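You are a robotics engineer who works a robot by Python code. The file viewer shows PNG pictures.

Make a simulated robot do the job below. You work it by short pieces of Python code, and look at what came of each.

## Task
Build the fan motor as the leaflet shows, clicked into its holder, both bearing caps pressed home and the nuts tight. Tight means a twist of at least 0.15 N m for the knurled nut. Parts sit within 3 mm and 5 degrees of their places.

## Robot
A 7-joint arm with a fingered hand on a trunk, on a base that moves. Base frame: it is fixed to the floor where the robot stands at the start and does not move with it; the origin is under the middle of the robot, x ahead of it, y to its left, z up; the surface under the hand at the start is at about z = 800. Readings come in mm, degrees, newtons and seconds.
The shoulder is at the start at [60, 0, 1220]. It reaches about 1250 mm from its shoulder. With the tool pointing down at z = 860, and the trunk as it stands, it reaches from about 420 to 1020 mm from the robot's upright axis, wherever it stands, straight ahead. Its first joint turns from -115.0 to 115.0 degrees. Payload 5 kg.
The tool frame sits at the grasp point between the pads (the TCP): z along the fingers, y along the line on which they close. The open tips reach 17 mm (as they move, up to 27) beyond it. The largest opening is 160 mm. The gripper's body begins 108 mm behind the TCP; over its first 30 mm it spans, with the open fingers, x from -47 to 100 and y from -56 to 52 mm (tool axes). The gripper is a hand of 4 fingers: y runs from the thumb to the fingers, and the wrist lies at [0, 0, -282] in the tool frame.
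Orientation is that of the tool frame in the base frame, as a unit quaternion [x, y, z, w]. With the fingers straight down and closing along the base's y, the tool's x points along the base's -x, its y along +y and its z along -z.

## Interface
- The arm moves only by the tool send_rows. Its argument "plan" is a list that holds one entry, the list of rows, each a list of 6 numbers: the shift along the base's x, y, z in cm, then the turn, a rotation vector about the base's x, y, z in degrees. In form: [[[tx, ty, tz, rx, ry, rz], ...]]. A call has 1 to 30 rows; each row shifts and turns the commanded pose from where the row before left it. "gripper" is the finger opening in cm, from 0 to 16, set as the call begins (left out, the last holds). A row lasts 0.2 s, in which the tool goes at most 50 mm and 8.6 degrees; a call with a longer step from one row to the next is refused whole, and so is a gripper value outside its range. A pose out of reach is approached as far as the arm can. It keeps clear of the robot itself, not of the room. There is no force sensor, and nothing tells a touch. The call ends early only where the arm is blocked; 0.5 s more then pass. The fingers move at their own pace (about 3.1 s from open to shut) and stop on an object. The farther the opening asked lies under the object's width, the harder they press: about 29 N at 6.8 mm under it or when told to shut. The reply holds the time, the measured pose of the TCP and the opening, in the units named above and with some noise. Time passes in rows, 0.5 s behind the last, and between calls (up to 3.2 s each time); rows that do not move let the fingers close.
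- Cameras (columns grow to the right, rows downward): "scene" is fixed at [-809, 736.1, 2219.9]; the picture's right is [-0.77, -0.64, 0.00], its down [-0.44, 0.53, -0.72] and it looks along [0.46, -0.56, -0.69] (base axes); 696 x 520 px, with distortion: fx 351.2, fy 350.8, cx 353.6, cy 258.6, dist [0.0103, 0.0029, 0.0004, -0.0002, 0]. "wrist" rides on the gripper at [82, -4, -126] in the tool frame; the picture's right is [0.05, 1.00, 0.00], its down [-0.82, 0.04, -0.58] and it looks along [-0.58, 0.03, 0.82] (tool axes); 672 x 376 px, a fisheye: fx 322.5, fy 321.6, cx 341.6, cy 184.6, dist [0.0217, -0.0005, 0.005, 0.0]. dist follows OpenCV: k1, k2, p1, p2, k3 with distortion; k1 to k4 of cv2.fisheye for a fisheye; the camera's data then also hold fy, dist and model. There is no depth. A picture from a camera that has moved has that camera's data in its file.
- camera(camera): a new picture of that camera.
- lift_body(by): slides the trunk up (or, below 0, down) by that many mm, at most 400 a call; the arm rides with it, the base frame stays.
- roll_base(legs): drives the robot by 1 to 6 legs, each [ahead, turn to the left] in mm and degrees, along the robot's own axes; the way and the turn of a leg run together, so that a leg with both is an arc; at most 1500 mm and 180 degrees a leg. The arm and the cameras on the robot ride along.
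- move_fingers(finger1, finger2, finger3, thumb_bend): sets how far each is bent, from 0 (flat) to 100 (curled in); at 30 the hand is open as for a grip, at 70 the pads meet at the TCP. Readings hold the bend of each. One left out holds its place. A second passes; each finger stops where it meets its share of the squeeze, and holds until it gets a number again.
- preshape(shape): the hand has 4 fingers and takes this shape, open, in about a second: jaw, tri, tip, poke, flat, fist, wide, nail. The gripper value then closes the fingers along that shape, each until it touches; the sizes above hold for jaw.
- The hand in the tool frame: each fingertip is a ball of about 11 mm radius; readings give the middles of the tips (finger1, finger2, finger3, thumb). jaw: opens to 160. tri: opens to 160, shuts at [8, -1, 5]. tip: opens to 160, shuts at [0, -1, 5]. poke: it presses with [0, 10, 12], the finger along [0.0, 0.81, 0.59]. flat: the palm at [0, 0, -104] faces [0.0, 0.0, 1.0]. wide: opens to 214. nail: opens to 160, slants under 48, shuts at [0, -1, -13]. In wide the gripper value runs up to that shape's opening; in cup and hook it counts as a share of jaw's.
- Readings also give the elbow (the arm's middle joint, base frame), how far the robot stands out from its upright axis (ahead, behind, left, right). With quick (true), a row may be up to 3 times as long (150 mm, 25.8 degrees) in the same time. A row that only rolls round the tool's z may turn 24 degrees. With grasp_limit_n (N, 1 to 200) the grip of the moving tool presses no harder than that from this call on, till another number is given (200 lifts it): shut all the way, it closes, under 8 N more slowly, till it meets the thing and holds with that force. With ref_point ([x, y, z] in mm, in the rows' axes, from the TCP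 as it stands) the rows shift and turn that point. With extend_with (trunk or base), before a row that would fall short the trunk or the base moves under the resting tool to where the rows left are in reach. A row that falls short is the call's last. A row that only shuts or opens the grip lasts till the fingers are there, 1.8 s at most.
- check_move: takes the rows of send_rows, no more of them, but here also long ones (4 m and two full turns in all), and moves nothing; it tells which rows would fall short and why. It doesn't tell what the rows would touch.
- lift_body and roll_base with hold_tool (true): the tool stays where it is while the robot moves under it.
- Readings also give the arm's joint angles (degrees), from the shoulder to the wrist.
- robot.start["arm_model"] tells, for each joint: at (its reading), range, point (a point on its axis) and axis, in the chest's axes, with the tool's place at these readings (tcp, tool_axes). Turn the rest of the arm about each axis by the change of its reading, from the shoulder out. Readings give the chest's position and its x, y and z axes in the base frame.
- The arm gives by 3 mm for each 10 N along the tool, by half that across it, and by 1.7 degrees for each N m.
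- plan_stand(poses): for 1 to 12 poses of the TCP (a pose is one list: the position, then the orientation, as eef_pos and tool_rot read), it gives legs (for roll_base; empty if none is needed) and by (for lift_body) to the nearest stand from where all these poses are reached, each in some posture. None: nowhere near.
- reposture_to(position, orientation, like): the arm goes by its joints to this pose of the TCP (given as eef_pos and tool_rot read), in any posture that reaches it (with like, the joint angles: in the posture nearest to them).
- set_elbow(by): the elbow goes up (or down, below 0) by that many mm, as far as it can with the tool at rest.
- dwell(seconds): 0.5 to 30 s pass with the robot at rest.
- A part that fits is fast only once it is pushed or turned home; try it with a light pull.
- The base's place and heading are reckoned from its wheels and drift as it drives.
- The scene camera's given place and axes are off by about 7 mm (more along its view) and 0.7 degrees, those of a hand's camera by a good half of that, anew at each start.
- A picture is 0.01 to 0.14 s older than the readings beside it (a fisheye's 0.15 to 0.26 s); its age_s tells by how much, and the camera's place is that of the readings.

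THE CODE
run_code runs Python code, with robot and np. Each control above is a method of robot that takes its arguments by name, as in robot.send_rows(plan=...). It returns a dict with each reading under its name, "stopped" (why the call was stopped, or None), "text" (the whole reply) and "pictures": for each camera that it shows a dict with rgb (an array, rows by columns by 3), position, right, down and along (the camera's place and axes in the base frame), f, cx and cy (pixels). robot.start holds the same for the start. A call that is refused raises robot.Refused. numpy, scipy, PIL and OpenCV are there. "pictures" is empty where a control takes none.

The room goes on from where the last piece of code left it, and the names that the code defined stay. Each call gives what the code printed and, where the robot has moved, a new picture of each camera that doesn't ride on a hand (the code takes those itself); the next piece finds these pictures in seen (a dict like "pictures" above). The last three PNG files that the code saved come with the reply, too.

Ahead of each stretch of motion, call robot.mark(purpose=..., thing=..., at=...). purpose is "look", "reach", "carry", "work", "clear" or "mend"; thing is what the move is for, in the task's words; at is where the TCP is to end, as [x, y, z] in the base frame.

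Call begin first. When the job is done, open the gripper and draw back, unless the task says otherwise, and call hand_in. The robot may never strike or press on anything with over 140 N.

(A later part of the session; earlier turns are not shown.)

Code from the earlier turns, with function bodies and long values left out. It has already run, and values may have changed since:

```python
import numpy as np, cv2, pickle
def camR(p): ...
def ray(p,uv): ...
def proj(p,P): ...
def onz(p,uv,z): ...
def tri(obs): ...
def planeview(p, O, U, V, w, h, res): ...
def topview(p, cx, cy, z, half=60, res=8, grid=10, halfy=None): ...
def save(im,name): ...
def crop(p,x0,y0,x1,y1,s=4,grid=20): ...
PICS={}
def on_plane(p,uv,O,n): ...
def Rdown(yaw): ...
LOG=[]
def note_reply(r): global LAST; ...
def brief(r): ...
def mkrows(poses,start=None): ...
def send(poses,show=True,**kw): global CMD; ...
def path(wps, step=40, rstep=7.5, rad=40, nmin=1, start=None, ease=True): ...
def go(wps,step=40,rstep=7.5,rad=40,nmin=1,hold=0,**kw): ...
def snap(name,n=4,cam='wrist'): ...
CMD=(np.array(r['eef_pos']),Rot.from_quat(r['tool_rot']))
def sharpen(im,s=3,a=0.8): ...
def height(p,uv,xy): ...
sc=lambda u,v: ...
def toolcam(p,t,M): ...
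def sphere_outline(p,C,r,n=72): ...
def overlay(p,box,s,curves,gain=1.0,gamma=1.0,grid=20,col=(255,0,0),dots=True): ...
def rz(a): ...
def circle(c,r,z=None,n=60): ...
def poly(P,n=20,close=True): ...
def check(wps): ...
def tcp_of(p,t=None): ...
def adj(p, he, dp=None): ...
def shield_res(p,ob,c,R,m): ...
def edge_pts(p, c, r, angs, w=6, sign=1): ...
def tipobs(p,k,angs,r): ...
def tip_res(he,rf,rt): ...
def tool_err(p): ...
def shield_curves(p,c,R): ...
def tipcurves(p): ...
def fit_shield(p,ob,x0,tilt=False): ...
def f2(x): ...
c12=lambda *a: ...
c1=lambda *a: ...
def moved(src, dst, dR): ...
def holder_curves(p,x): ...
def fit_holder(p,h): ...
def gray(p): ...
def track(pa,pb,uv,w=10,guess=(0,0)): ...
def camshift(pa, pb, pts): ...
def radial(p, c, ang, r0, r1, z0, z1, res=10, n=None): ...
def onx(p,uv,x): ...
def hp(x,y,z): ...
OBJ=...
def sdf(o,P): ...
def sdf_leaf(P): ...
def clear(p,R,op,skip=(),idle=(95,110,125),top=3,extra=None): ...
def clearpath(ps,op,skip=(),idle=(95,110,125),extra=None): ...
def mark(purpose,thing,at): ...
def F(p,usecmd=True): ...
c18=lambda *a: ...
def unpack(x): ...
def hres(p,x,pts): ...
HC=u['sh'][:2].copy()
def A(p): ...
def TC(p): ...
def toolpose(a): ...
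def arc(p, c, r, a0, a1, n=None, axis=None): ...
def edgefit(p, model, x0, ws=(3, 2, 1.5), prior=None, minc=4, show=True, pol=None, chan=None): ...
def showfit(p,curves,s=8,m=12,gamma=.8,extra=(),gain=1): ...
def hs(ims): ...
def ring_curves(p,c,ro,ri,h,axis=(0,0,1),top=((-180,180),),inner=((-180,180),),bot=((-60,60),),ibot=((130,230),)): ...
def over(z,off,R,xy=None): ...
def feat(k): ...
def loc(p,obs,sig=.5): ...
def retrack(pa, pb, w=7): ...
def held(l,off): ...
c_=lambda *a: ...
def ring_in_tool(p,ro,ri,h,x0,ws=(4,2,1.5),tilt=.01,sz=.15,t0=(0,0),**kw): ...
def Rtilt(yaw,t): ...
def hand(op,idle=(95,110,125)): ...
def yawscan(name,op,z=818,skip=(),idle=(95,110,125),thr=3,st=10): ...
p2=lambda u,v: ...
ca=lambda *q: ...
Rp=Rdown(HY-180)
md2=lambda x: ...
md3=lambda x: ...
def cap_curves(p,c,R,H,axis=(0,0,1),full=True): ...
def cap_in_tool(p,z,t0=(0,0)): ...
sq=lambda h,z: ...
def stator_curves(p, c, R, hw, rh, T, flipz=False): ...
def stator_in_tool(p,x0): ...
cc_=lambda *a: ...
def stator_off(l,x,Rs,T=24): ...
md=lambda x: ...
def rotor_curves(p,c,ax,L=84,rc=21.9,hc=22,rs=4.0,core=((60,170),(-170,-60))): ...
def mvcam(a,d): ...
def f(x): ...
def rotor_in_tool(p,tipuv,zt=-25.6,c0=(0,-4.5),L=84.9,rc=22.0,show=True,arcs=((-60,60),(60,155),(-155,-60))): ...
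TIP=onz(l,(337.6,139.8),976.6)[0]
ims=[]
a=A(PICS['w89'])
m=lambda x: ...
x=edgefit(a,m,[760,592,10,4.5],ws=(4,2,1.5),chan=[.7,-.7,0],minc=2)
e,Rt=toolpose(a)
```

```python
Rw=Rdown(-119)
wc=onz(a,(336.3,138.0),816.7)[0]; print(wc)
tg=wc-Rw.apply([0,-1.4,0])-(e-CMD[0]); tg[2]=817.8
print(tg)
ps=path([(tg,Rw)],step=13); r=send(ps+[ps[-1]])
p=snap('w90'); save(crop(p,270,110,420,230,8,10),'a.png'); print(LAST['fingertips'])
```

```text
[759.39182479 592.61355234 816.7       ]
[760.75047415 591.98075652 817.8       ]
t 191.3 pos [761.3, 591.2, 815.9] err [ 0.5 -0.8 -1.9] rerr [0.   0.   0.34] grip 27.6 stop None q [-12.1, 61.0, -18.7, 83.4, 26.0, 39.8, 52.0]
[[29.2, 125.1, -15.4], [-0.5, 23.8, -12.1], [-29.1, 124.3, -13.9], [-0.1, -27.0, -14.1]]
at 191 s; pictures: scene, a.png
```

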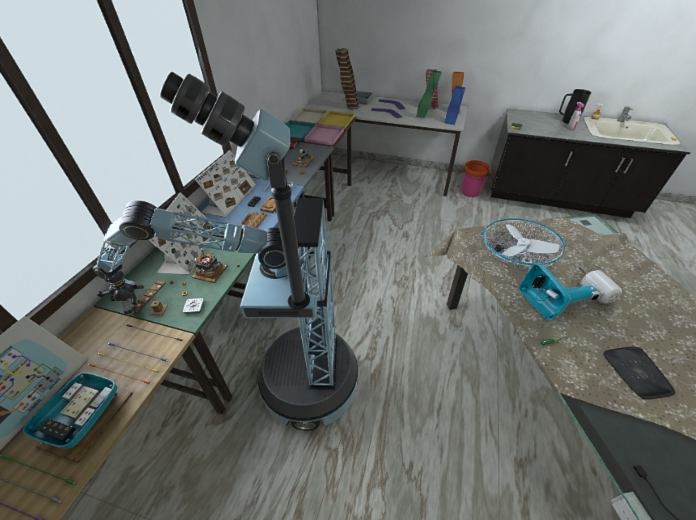

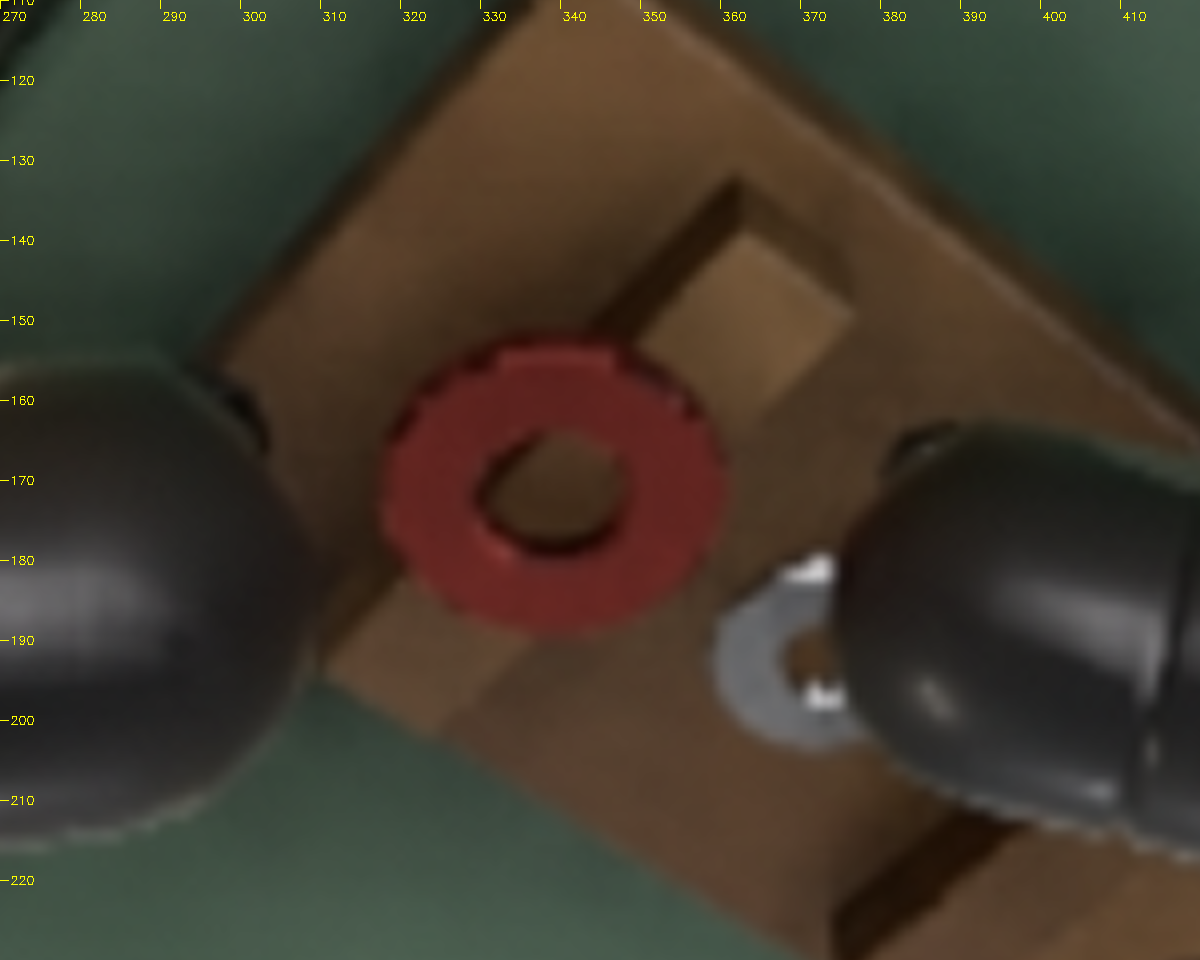

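```python
t=TC(p); t0=TC(PICS['w89'])
for tt,z,x0 in((t0,34.45,[-1,-2.3]),(t,0,[-0.8,-0.9]),(t,-1,[0,-0.9]),(t,-2,[0.5,-0.9])):
    m=lambda x:[arc(tt,[x[0],x[1],z],x[2],70,290),arc(tt,[x[0],x[1],z+2],x[2],-60,60)]
    x=edgefit(tt,m,x0+[10],ws=(3,2,1.5),chan=[.7,-.7,0],minc=1.5)
save(showfit(t,m(x),12),'a.png')
a1=A(p); a0=A(PICS['w89'])
for u0,u1 in(((336.3,138.0),(339.3,171.6)),((357.6,110.6),(363.3,139.0)),((369,121),(376.6,149.4)),((357,106.3),(362.4,132.3))): print(tri([(a0,u0),(a1,u1)]))
print(toolpose(a1)[0],toolpose(a0)[0])
```

```text
fit [-1.33 -2.36  9.98] sd [0.06 0.06 0.04] used 56/56 rms 0.28
fit [-1.11 -0.85 10.03] sd [0.05 0.05 0.03] used 56/56 rms 0.35
fit [-0.46 -0.88  9.95] sd [0.05 0.05 0.03] used 56/56 rms 0.35
fit [ 0.21 -0.91  9.86] sd [0.05 0.05 0.03] used 56/56 rms 0.35
(array([760.89109363, 594.81522416, 821.78247902]), [array([0.8, 0.1]), array([-1. , -0.1])])
(array([777.55616806, 606.21386303, 823.59812847]), [array([0.8, 0. ]), array([-0.9,  0. ])])
(array([780.24359998, 596.27053662, 818.65411503]), [array([ 0.3, -0. ]), array([-0.4,  0. ])])
(array([777.28160762, 605.31644392, 815.49222681]), [array([0.8, 0. ]), array([-0.9,  0. ])])
[760.76097626 591.73377075 816.46170263] [762.0241299  592.34034275 850.44005047]
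at 191 s; pictures: a.png
```

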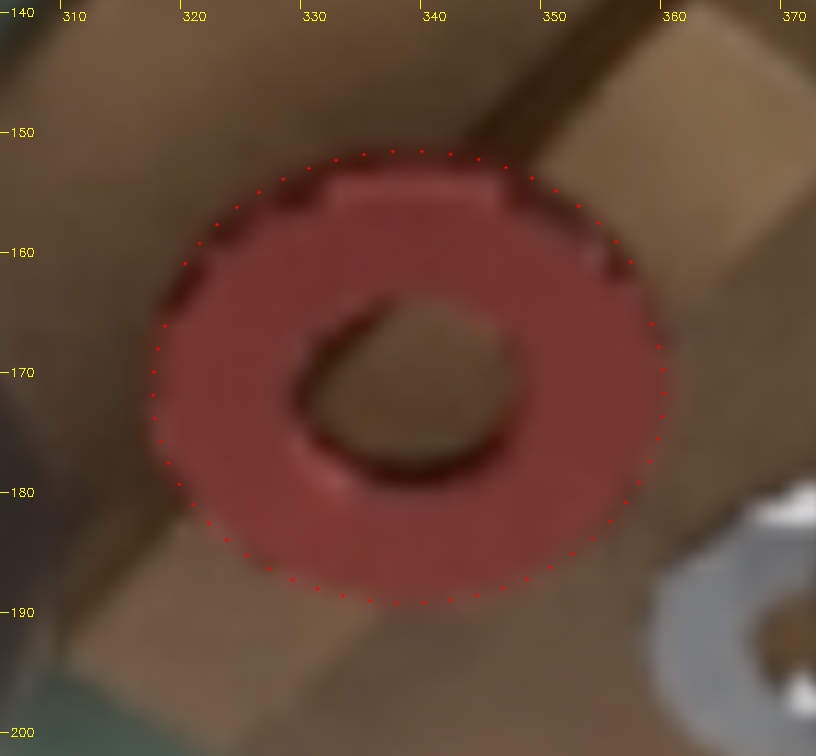

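```python
tg=CMD[0]+Rw.apply([-0.5,0.2,1.0])
r=send([(tg,Rw)],show=False)
r=send([(tg,Rw)]*4,gripper=0,grasp_limit_n=5)
p=snap('w91'); print(LAST['fingertips'])
save(crop(p,270,110,420,230,8,10),'a.png')
```

```text
t 193.6 pos [761.3, 591.4, 815.7] err [ 0.6 -0.  -1.1] rerr [0.   0.   0.34] grip 9.7 stop None q [-12.1, 61.0, -18.7, 83.4, 26.0, 39.8, 52.0]
[[30.6, 103.0, 1.1], [-0.7, 14.4, -11.1], [-30.2, 105.5, 0.2], [0.2, -20.0, -12.7]]
at 194 s; pictures: scene, a.png
```

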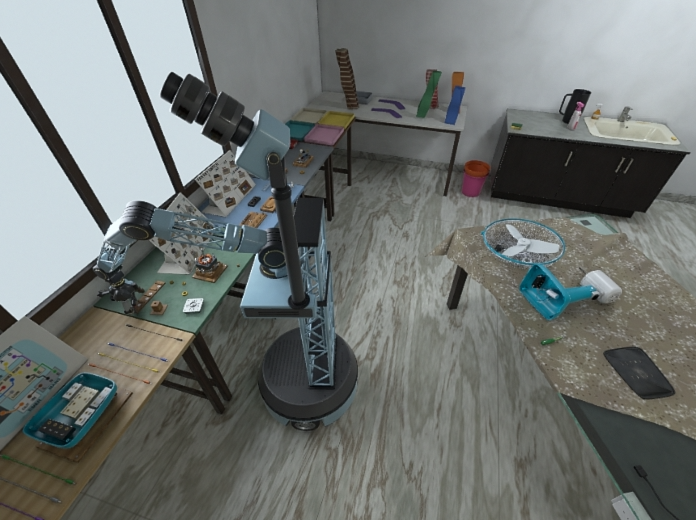

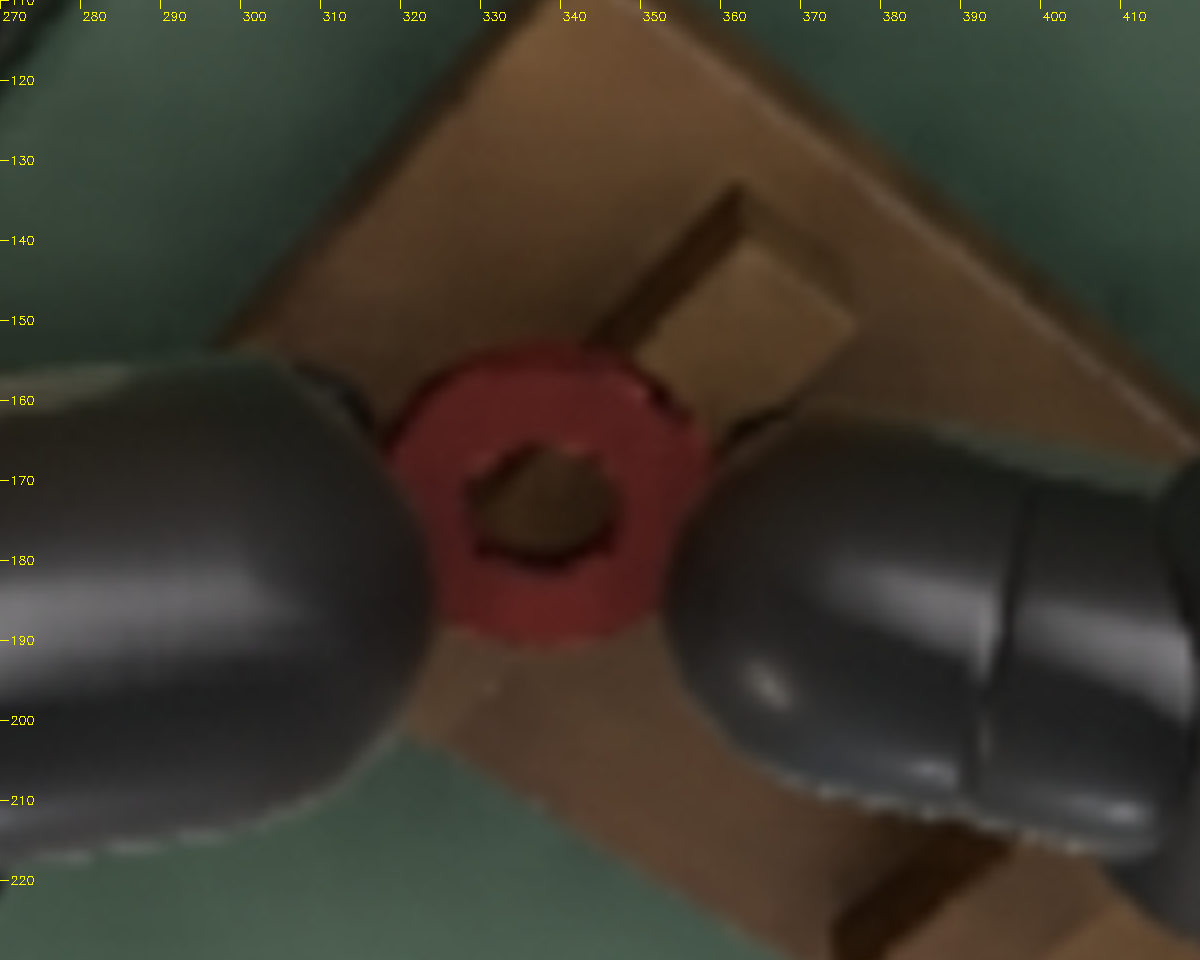

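```python
p_=CMD[0].copy()
mark('carry','red washer',[HC[0],HC[1],972])
r=send([(p_+[0,0,d],Rw) for d in(4,11,19,27,33,33)])
p=snap('w92'); print(LAST['fingertips'])
save(crop(p,270,110,420,230,8,10),'a.png')
```

```text
t 195.0 pos [761.2, 593.7, 846.6] err [ 0.5  2.3 -3.2] rerr [0.   0.   0.34] grip 9.7 stop None q [-12.6, 58.3, -19.5, 84.2, 25.2, 41.7, 52.4]
[[29.8, 100.0, 1.7], [-0.7, 14.4, -11.1], [-30.2, 105.5, 0.2], [0.2, -20.0, -12.7]]
at 195 s; pictures: scene, a.png
```

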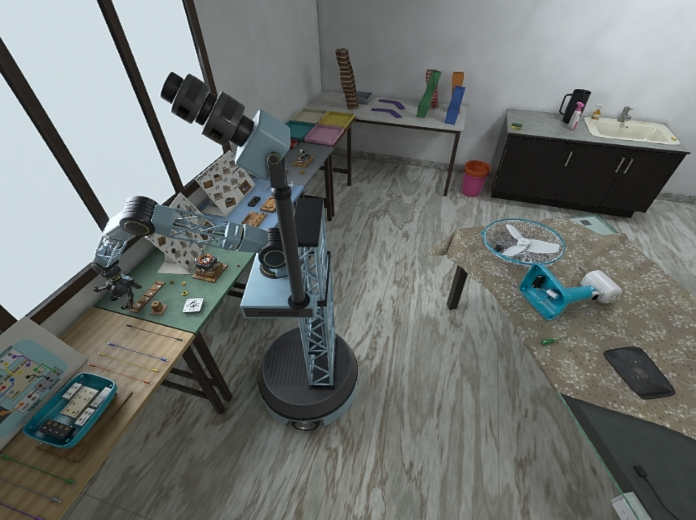

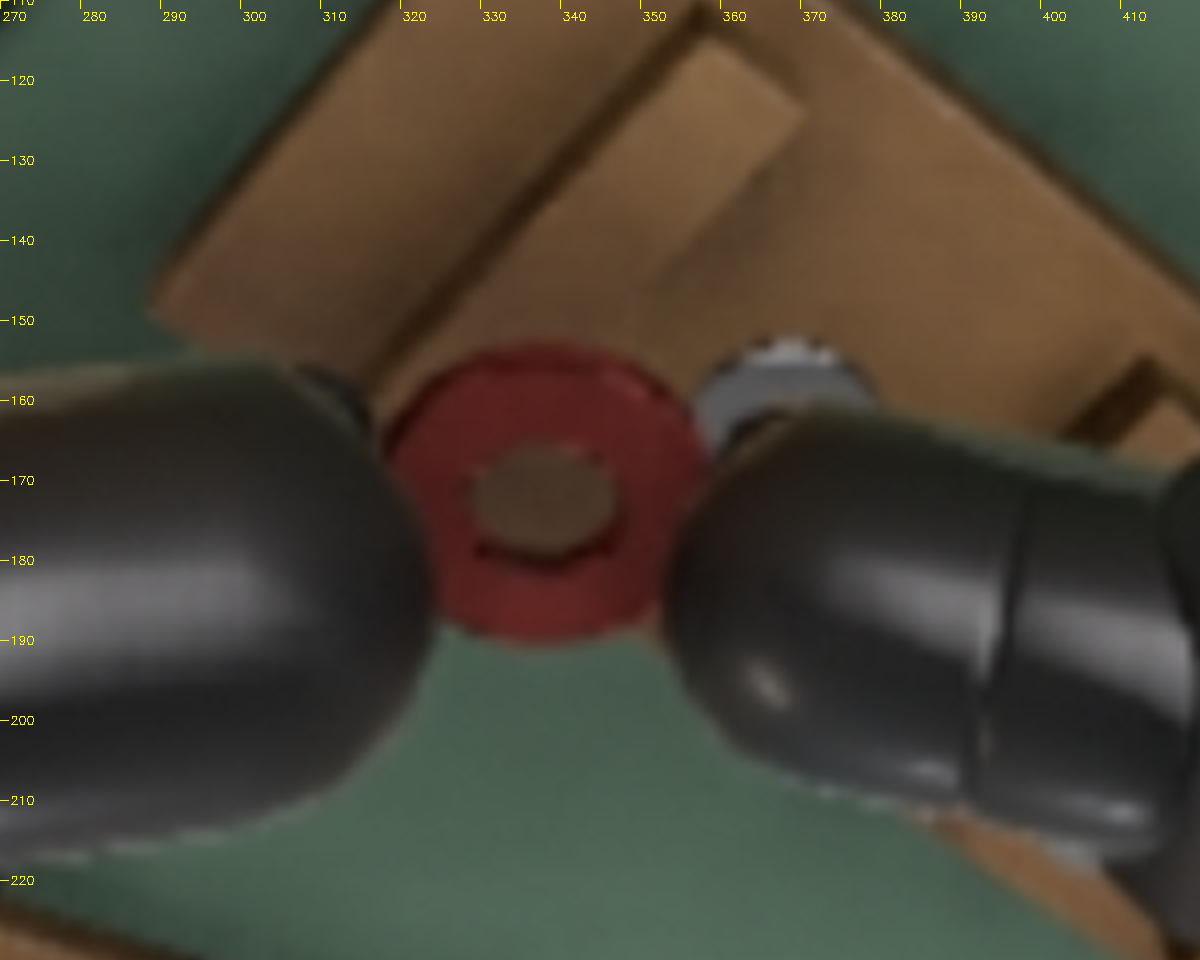

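```python
OBJ.pop('red',None)
tgh=TIP-Rp.apply([-0.6,-1.4,0])-np.array([0.6,0.8,0]); tgh[2]=1010
wps=[(np.array([757,570,930]),Rdown(-122)),(np.array([725,340,1020]),Rdown(-148)),(tgh,Rp)]
ps=path(wps,step=42,rstep=6,rad=70); print(len(ps),clearpath(ps,10,idle=(100,)))
r=send(ps+[ps[-1]]*2)
p=snap('w93'); save(crop(p,260,0,430,210,6,10),'a.png')
l=retrack(PICS['w81'],p)
```

```text
13 [(31.6, 'shaft'), (40.7, 'leaflet'), (48.6, 'tray'), (52.0, 'nutD'), (68.9, 'capB')]
t 198.2 pos [716.0, 192.6, 1008.2] err [ 1.4  0.9 -1.8] rerr [0.22 0.05 0.36] grip 9.8 stop None q [1.1, 29.6, -34.7, 121.4, 28.2, 36.9, 50.6]
loc [ 0.38 -0.1   0.58 -0.01 -0.02 -0.02] res {'u++': [0.1, 0.0], 'u+-': [0.0, -0.5], 'u-+': [-0.0, -0.1], 'u--': [-0.2, 0.1], 's++': [-0.1, -0.8], 's+-': [0.4, -0.5], 's-+': [-0.1, 0.1], 's--': [0.0, -0.1], 'Xo2': [0.0, 0.2], 'Xo1': [-0.2, 0.4], 'Xo-1': [0.4, 0.7], 'Xo-2': [-0.4, 0.2]}
at 198 s; pictures: scene, a.png
```

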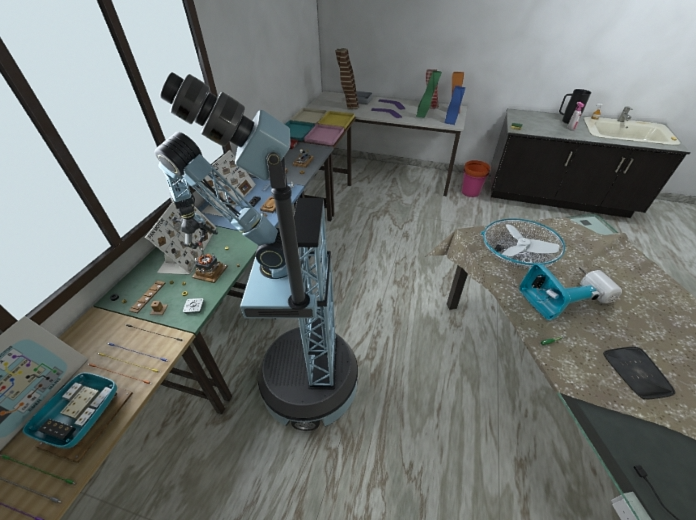

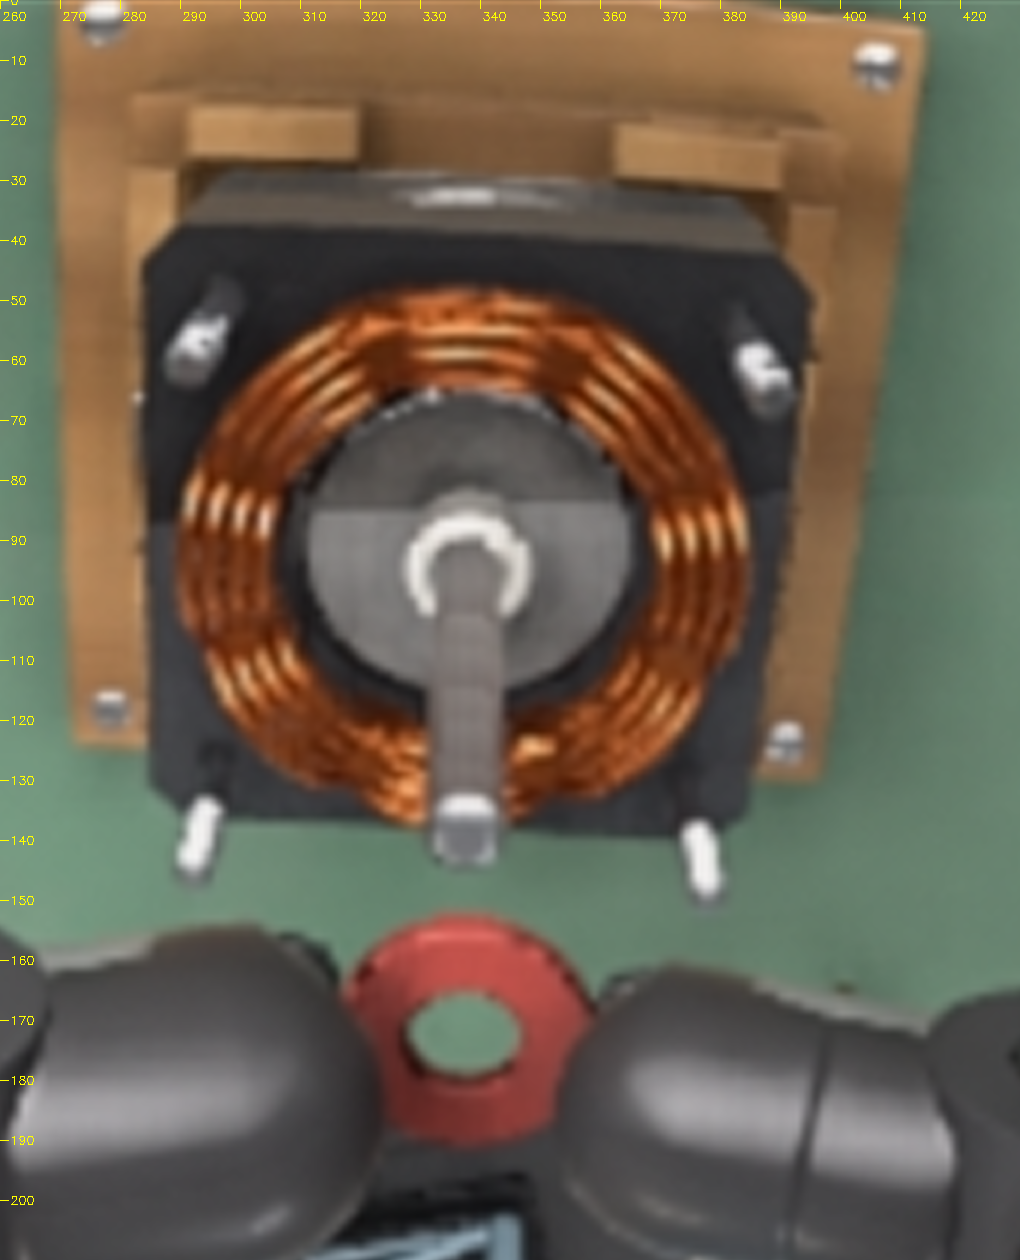

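```python
t=TC(p); uv=track(PICS['w81'],p,(340,142.2),6,(-2.6,-2.6)); print(uv)
TIP=onz(l,uv[0],976.6)[0]; print('tip',TIP[:2]-HC)
m=lambda x:[arc(t,[x[0],x[1],x[2]-1],10,145,215),arc(t,[x[0],x[1],x[2]+1],10,-75,75),arc(t,[x[0],x[1],x[2]-1],x[3],-70,70,12),arc(t,[x[0],x[1],x[2]+1],x[3],110,250,12)]
x=edgefit(t,m,[-0.6,-1.4,-0.5,4.3],ws=(3,2,1.5),chan=[.7,-.7,0]); save(showfit(t,m(x),12),'a.png')
for z in(0,-0.5,-1): print(onz(t,proj(t,x[:3])[0],z))
wb=onz(t,proj(t,x[:3])[0],-0.6)[0]; q=held(l,wb); print('from tip',(q-TIP).round(2))
```

```text
(array([337.41336, 140.649  ], dtype=float32), 0.950930392416447)
tip [ 0.22663377 -0.55619298]
fit [-0.6  -1.72 -1.17  4.65] sd [0.44 0.05 0.66 0.04] used 60/60 rms 0.28
[[-1.3796185  -1.68573136  0.        ]]
[[-1.04595178 -1.69866696 -0.5       ]]
[[-0.71228506 -1.71160257 -1.        ]]
held point [ 714.11  193.49 1009.68] from axis [ 0.92 -0.35] in holder axes [ 0.69 -0.7 ] tilt [ 0.05 -0.1 ]
from tip [ 0.69  0.2  33.08]
at 198 s; pictures: a.png
```

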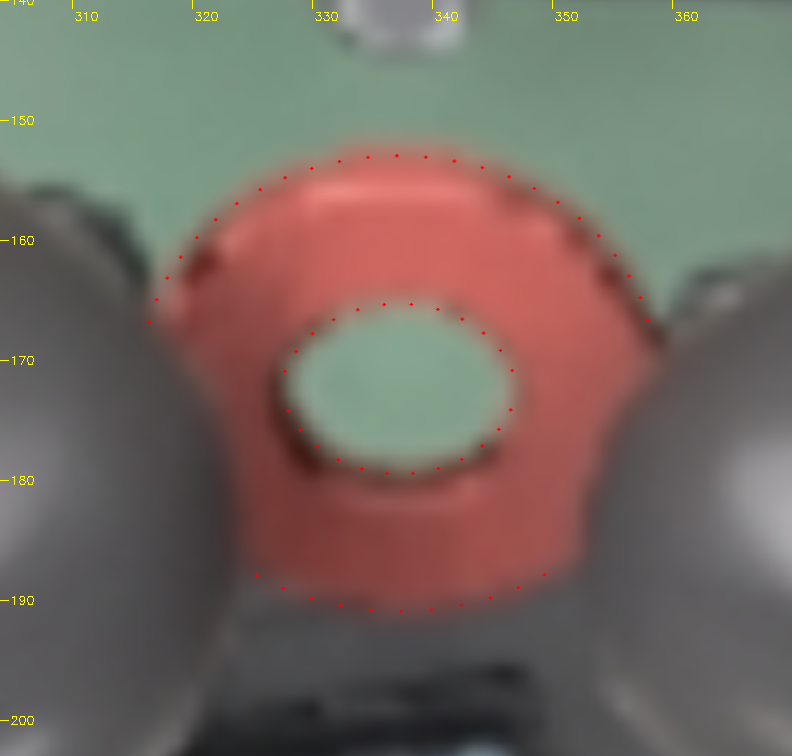

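```python
p_=CMD[0]+[-0.5,-0.15,0]
r=send([(p_+[0,0,-d],Rp) for d in(6,16,24,28,31,34,37,39,39)])
p=snap('w94'); save(crop(p,280,100,400,220,8,10),'a.png')
l=retrack(PICS['w93'],p); q=held(l,wb); print('from tip',(q-TIP).round(2))
```

```text
t 200.1 pos [715.5, 192.8, 970.0] err [ 1.4  1.2 -1. ] rerr [0.09 0.14 0.36] grip 10.0 stop None q [3.9, 32.9, -31.4, 122.0, 31.5, 33.1, 47.8]
loc [ 0.27 -0.19  1.54  0.06 -0.12 -0.03] res {'u++': [-0.1, 0.1], 'u+-': [0.3, -0.1], 's++': [0.3, -0.8], 's+-': [0.3, -0.6], 's-+': [0.4, 0.1], 's--': [-0.6, -0.1], 'Xo2': [-0.5, 0.6], 'Xo1': [-0.3, -0.6], 'Xo-1': [0.6, 0.8], 'Xo-2': [-0.5, 0.6]}
held point [713.49 193.5  972.43] from axis [ 0.29 -0.34] in holder axes [ 0.12 -0.44] tilt [ 0.05 -0.13]
from tip [ 0.07  0.21 -4.17]
at 200 s; pictures: scene, a.png
```

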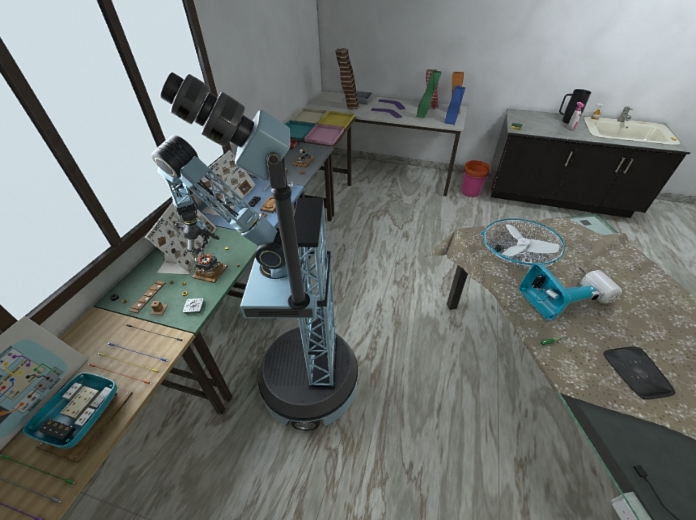

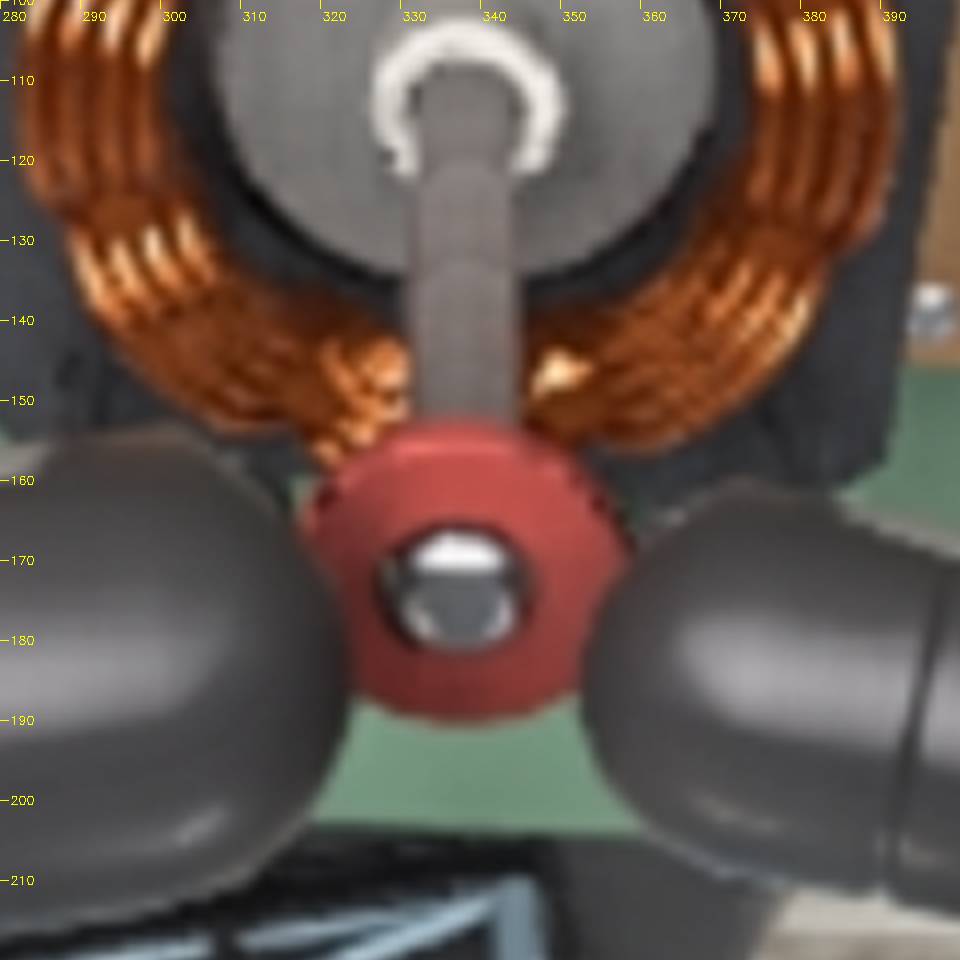

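```python
for z in(920,914,911): print(z,clear(np.r_[CMD[0][:2]+[1,1],z],Rp,28,skip=('shaft',),idle=(100,125),top=4),clear(np.r_[CMD[0][:2]+[1,1],z],Rp,10,skip=('shaft',),idle=(100,125),top=2))
for L in LOG:
    if L['t']<32: print(L['t'],L.get('shape'),L['eef_pos'],L['tool_rot'],L['grip_width'],L.get('fingertips'))
```

```text
920 [(14.5, 'coil'), (15.7, 'stud3'), (17.7, 'stud2'), (18.0, 'stud1')] [(14.5, 'coil'), (16.0, 'stud3')]
914 [(8.5, 'coil'), (14.4, 'stud3'), (16.7, 'stud1'), (16.7, 'stud2')] [(8.5, 'coil'), (14.1, 'stud3')]
911 [(5.5, 'coil'), (14.0, 'stud3'), (16.4, 'stud1'), (16.7, 'stud2')] [(5.5, 'coil'), (13.5, 'stud3')]
6.4 jaw [633.8, 79.5, 1047.2] [-0.009, 1.0, 0.001, -0.001] 160.1 [[29.8, 89.2, 6.0], [-0.5, 90.6, 6.2], [-30.4, 89.5, 5.8], [0.5, -91.2, 3.5]]
8.7 jaw [938.4, 103.3, 976.4] [-0.315, 0.929, 0.061, 0.183] 160.1 [[29.8, 89.2, 6.0], [-0.5, 90.6, 6.2], [-30.4, 89.5, 5.8], [0.5, -91.2, 3.5]]
11.9 jaw [830.2, 504.7, 989.5] [-0.176, 0.984, -0.003, 0.0] 160.1 [[29.8, 89.2, 6.0], [-0.5, 90.6, 6.2], [-30.4, 89.5, 5.8], [0.5, -91.2, 3.5]]
12.8 tip [830.1, 504.9, 989.4] [-0.177, 0.984, -0.002, 0.001] 160.1 [[30.0, 121.7, -13.2], [-0.5, 90.6, 6.2], [-30.1, 122.9, -14.2], [-0.3, -93.4, 4.2]]
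15.5 tip [933.8, 503.3, 849.9] [0.171, 0.985, 0.005, 0.003] 127.1 [[30.1, 125.2, -15.1], [0.7, 73.7, 6.0], [-30.2, 126.8, -17.4], [0.5, -76.6, 4.2]]
16.8 tip [936.4, 502.0, 827.4] [0.181, 0.984, -0.004, -0.003] 111.4 [[30.1, 125.2, -15.1], [0.2, 66.5, 5.8], [-30.1, 120.5, -10.8], [-0.2, -70.2, 3.7]]
17.5 tip [936.6, 499.1, 829.2] [0.183, 0.983, -0.005, -0.002] 112.9 [[30.1, 125.2, -15.1], [-0.5, 68.0, 6.0], [-30.1, 122.9, -13.2], [-0.2, -70.2, 3.7]]
19.0 tip [936.6, 499.2, 829.2] [0.184, 0.983, -0.005, -0.002] 93.1 [[30.1, 113.3, -5.7], [0.3, 56.4, 5.7], [-30.4, 110.3, -3.1], [0.6, -63.3, 3.6]]
20.1 tip [937.0, 500.6, 853.2] [0.183, 0.983, -0.004, -0.002] 103.6 [[30.8, 96.3, 4.5], [0.3, 56.4, 5.7], [-30.1, 95.2, 4.7], [0.6, -63.3, 3.6]]
21.6 tip [937.0, 500.5, 852.8] [0.183, 0.983, -0.005, -0.002] 103.5 [[29.9, 94.5, 4.4], [0.3, 56.4, 5.7], [-30.1, 95.2, 4.7], [0.6, -63.3, 3.6]]
25.0 tip [716.9, 197.2, 887.1] [0.175, 0.985, -0.002, -0.001] 103.5 [[29.9, 94.5, 4.4], [0.3, 56.4, 5.7], [-30.1, 95.2, 4.7], [0.6, -63.3, 3.6]]
26.1 tip [717.1, 192.7, 876.7] [0.188, 0.982, 0.006, -0.005] 103.5 [[29.9, 94.5, 4.4], [0.3, 56.4, 5.7], [-30.1, 95.2, 4.7], [0.6, -63.3, 3.6]]
27.4 tip [716.0, 194.7, 868.4] [0.183, 0.983, 0.001, -0.005] 103.5 [[29.9, 94.5, 4.4], [0.3, 56.4, 5.7], [-30.1, 95.2, 4.7], [0.6, -63.3, 3.6]]
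28.1 tip [716.0, 194.8, 868.0] [0.184, 0.983, 0.001, -0.004] 103.6 [[29.9, 94.5, 4.4], [0.3, 56.4, 5.7], [-30.1, 95.2, 4.7], [0.6, -63.3, 3.6]]
29.0 tip [715.6, 196.1, 869.1] [0.183, 0.983, 0.002, -0.005] 103.7 [[29.9, 94.5, 4.4], [0.3, 56.4, 5.7], [-30.1, 95.2, 4.7], [0.6, -63.3, 3.6]]
29.5 tip [715.6, 196.1, 869.3] [0.184, 0.983, 0.002, -0.005] 103.6 [[29.9, 94.5, 4.4], [0.3, 56.4, 5.7], [-30.1, 95.2, 4.7], [0.6, -63.3, 3.6]]
31.4 tip [714.6, 196.9, 949.2] [0.183, 0.983, 0.004, -0.004] 127.9 [[29.7, 122.2, -11.9], [-0.1, 73.5, 6.7], [-30.3, 124.2, -13.9], [0.1, -76.6, 5.7]]
at 200 s; pictures: none, as the robot has not moved
```

```python
p_=CMD[0].copy(); tg=np.r_[p_[:2]+[-0.1,0.1],913]
r=send(path([(tg,Rp)],step=16))
p=snap('w95',2)
mark('clear','red washer',[tg[0],tg[1],1005])
ps=[(tg,Rp)]*3+path([(np.r_[tg[:2],1004],Rp)],step=30,start=(tg,Rp))
r=send(ps+[ps[-1]],gripper=2.8)
p=snap('w96'); save(hs([crop(PICS['w95'],280,100,400,260,5,10),crop(p,280,30,400,160,6,10)]),'a.png')
```

```text
t 201.6 pos [714.6, 193.3, 912.5] err [ 0.6  1.6 -0.5] rerr [0.09 0.14 0.36] grip 9.9 stop None q [8.3, 38.2, -25.9, 122.1, 36.4, 27.3, 43.6]
t 204.8 pos [714.4, 192.8, 1003.7] err [ 0.4  1.1 -0.3] rerr [0.22 0.05 0.36] grip 27.4 stop None q [0.8, 30.2, -35.1, 121.7, 29.4, 36.5, 49.6]
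at 205 s; pictures: scene, a.png
```

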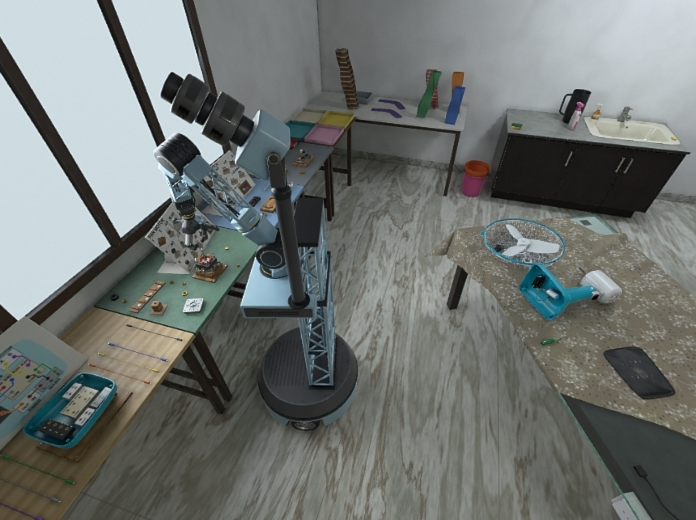

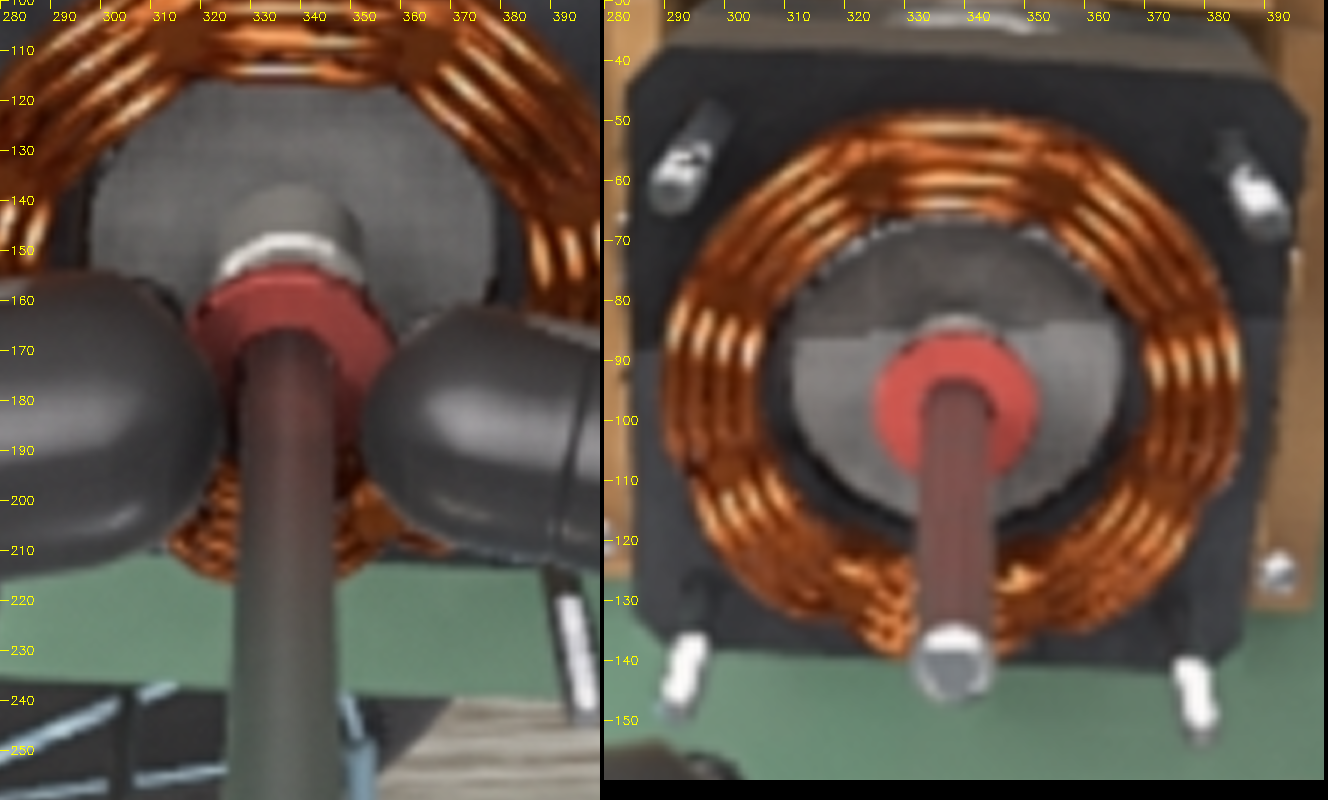

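```python
l=retrack(PICS['w93'],p)
m=lambda x:[arc(l,[x[0],x[1],904.7],10,-140,140)]
x=edgefit(l,m,[*HC],ws=(3,1.5),chan=[.7,-.7,0]); print(x-HC)
uv=track(PICS['w81'],p,(340,142.2),6,(-2,0)); TIP=onz(l,uv[0],976.6)[0]; print('tip',TIP[:2]-HC)
ims=[]
for n,q in PICS.items():
    if n[0]!='w': continue
    try: a=A(q)
    except Exception: continue
    c=np.array([551,392,820]); uv=proj(a,c)[0]; d=np.linalg.norm(a['position']-c)
    if 25<uv[0]<647 and 25<uv[1]<351 and (c-a['position'])@a['along']>0 and d<400:
        h=int(80*322/d); im=crop(q,int(uv[0])-h,int(uv[1])-h,int(uv[0])+h,int(uv[1])+h,3,20); im=cv2.resize(im,(200,200)); cv2.putText(im,n,(5,190),0,.7,(0,255,255),2); ims.append(im)
print(len(ims))
save(np.vstack([hs((ims+[ims[0]*0]*8)[i:i+8]) for i in range(0,min(len(ims),48),8)]),'a.png')
```

```text
loc [ 0.48  0.49  1.   -0.02 -0.05  0.04] res {'u++': [0.4, -0.3], 'u+-': [-0.0, -0.4], 'u-+': [-0.2, 0.4], 'u--': [-0.3, 0.2], 's+-': [0.4, -0.6], 's-+': [-0.1, -0.1], 's--': [0.1, -0.5], 'Xo2': [-0.1, 0.2], 'Xo1': [-0.2, 0.3], 'Xo-1': [0.2, 0.7], 'Xo-2': [-0.1, 0.1]}
fit [713.14 193.47] sd [0.07 0.07] used 46/46 rms 0.25
[-0.06080639 -0.37676544]
tip [0.72799333 0.12233796]
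49
at 205 s; pictures: a.png
```

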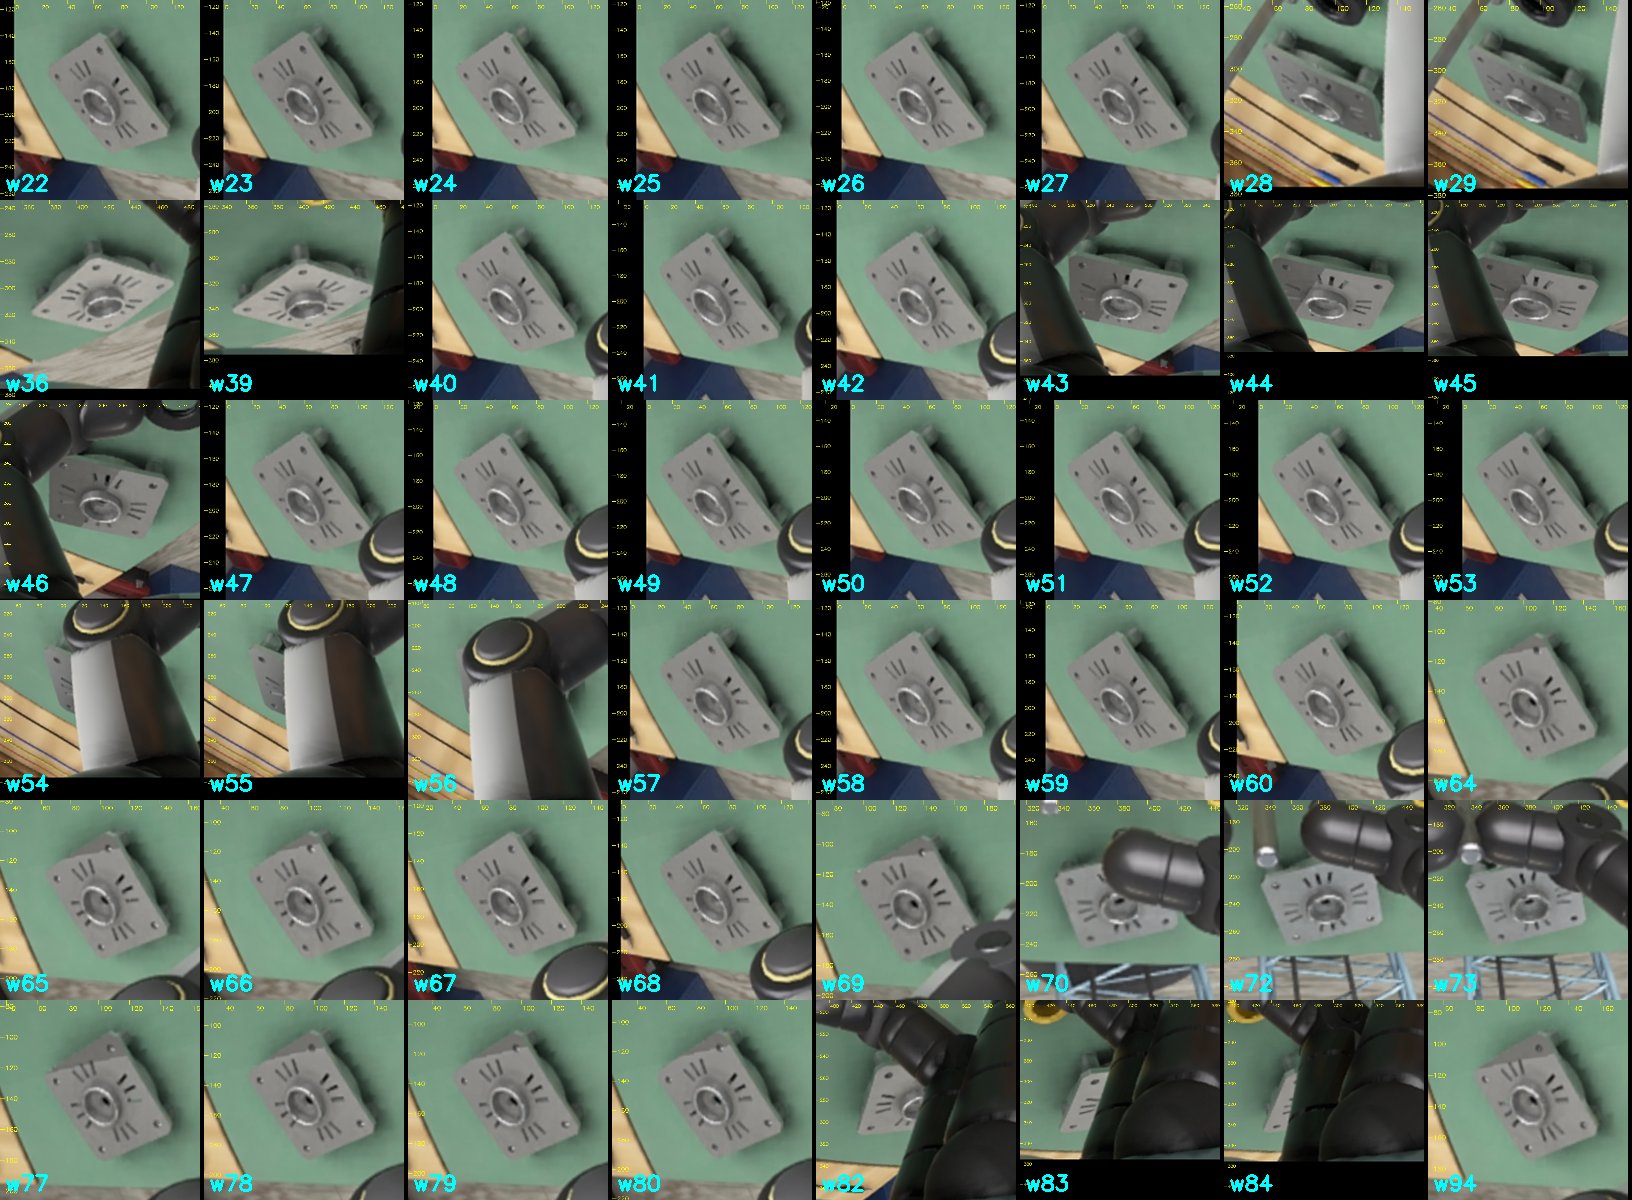

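```python
save(hs([crop(PICS['w29'],45,260,145,350,8,10),crop(PICS['w43'],210,205,340,335,6,10)]),'a.png')
save(hs([crop(PICS['w36'],365,255,485,345,7,10),crop(PICS['w72'],330,195,435,280,7,10)]),'b.png')
save(hs([crop(PICS['w22'],20,130,125,240,7,10),crop(PICS['w94'],65,80,160,175,8,10)]),'c.png')
```

```text
at 205 s; pictures: a.png, b.png, c.png
```

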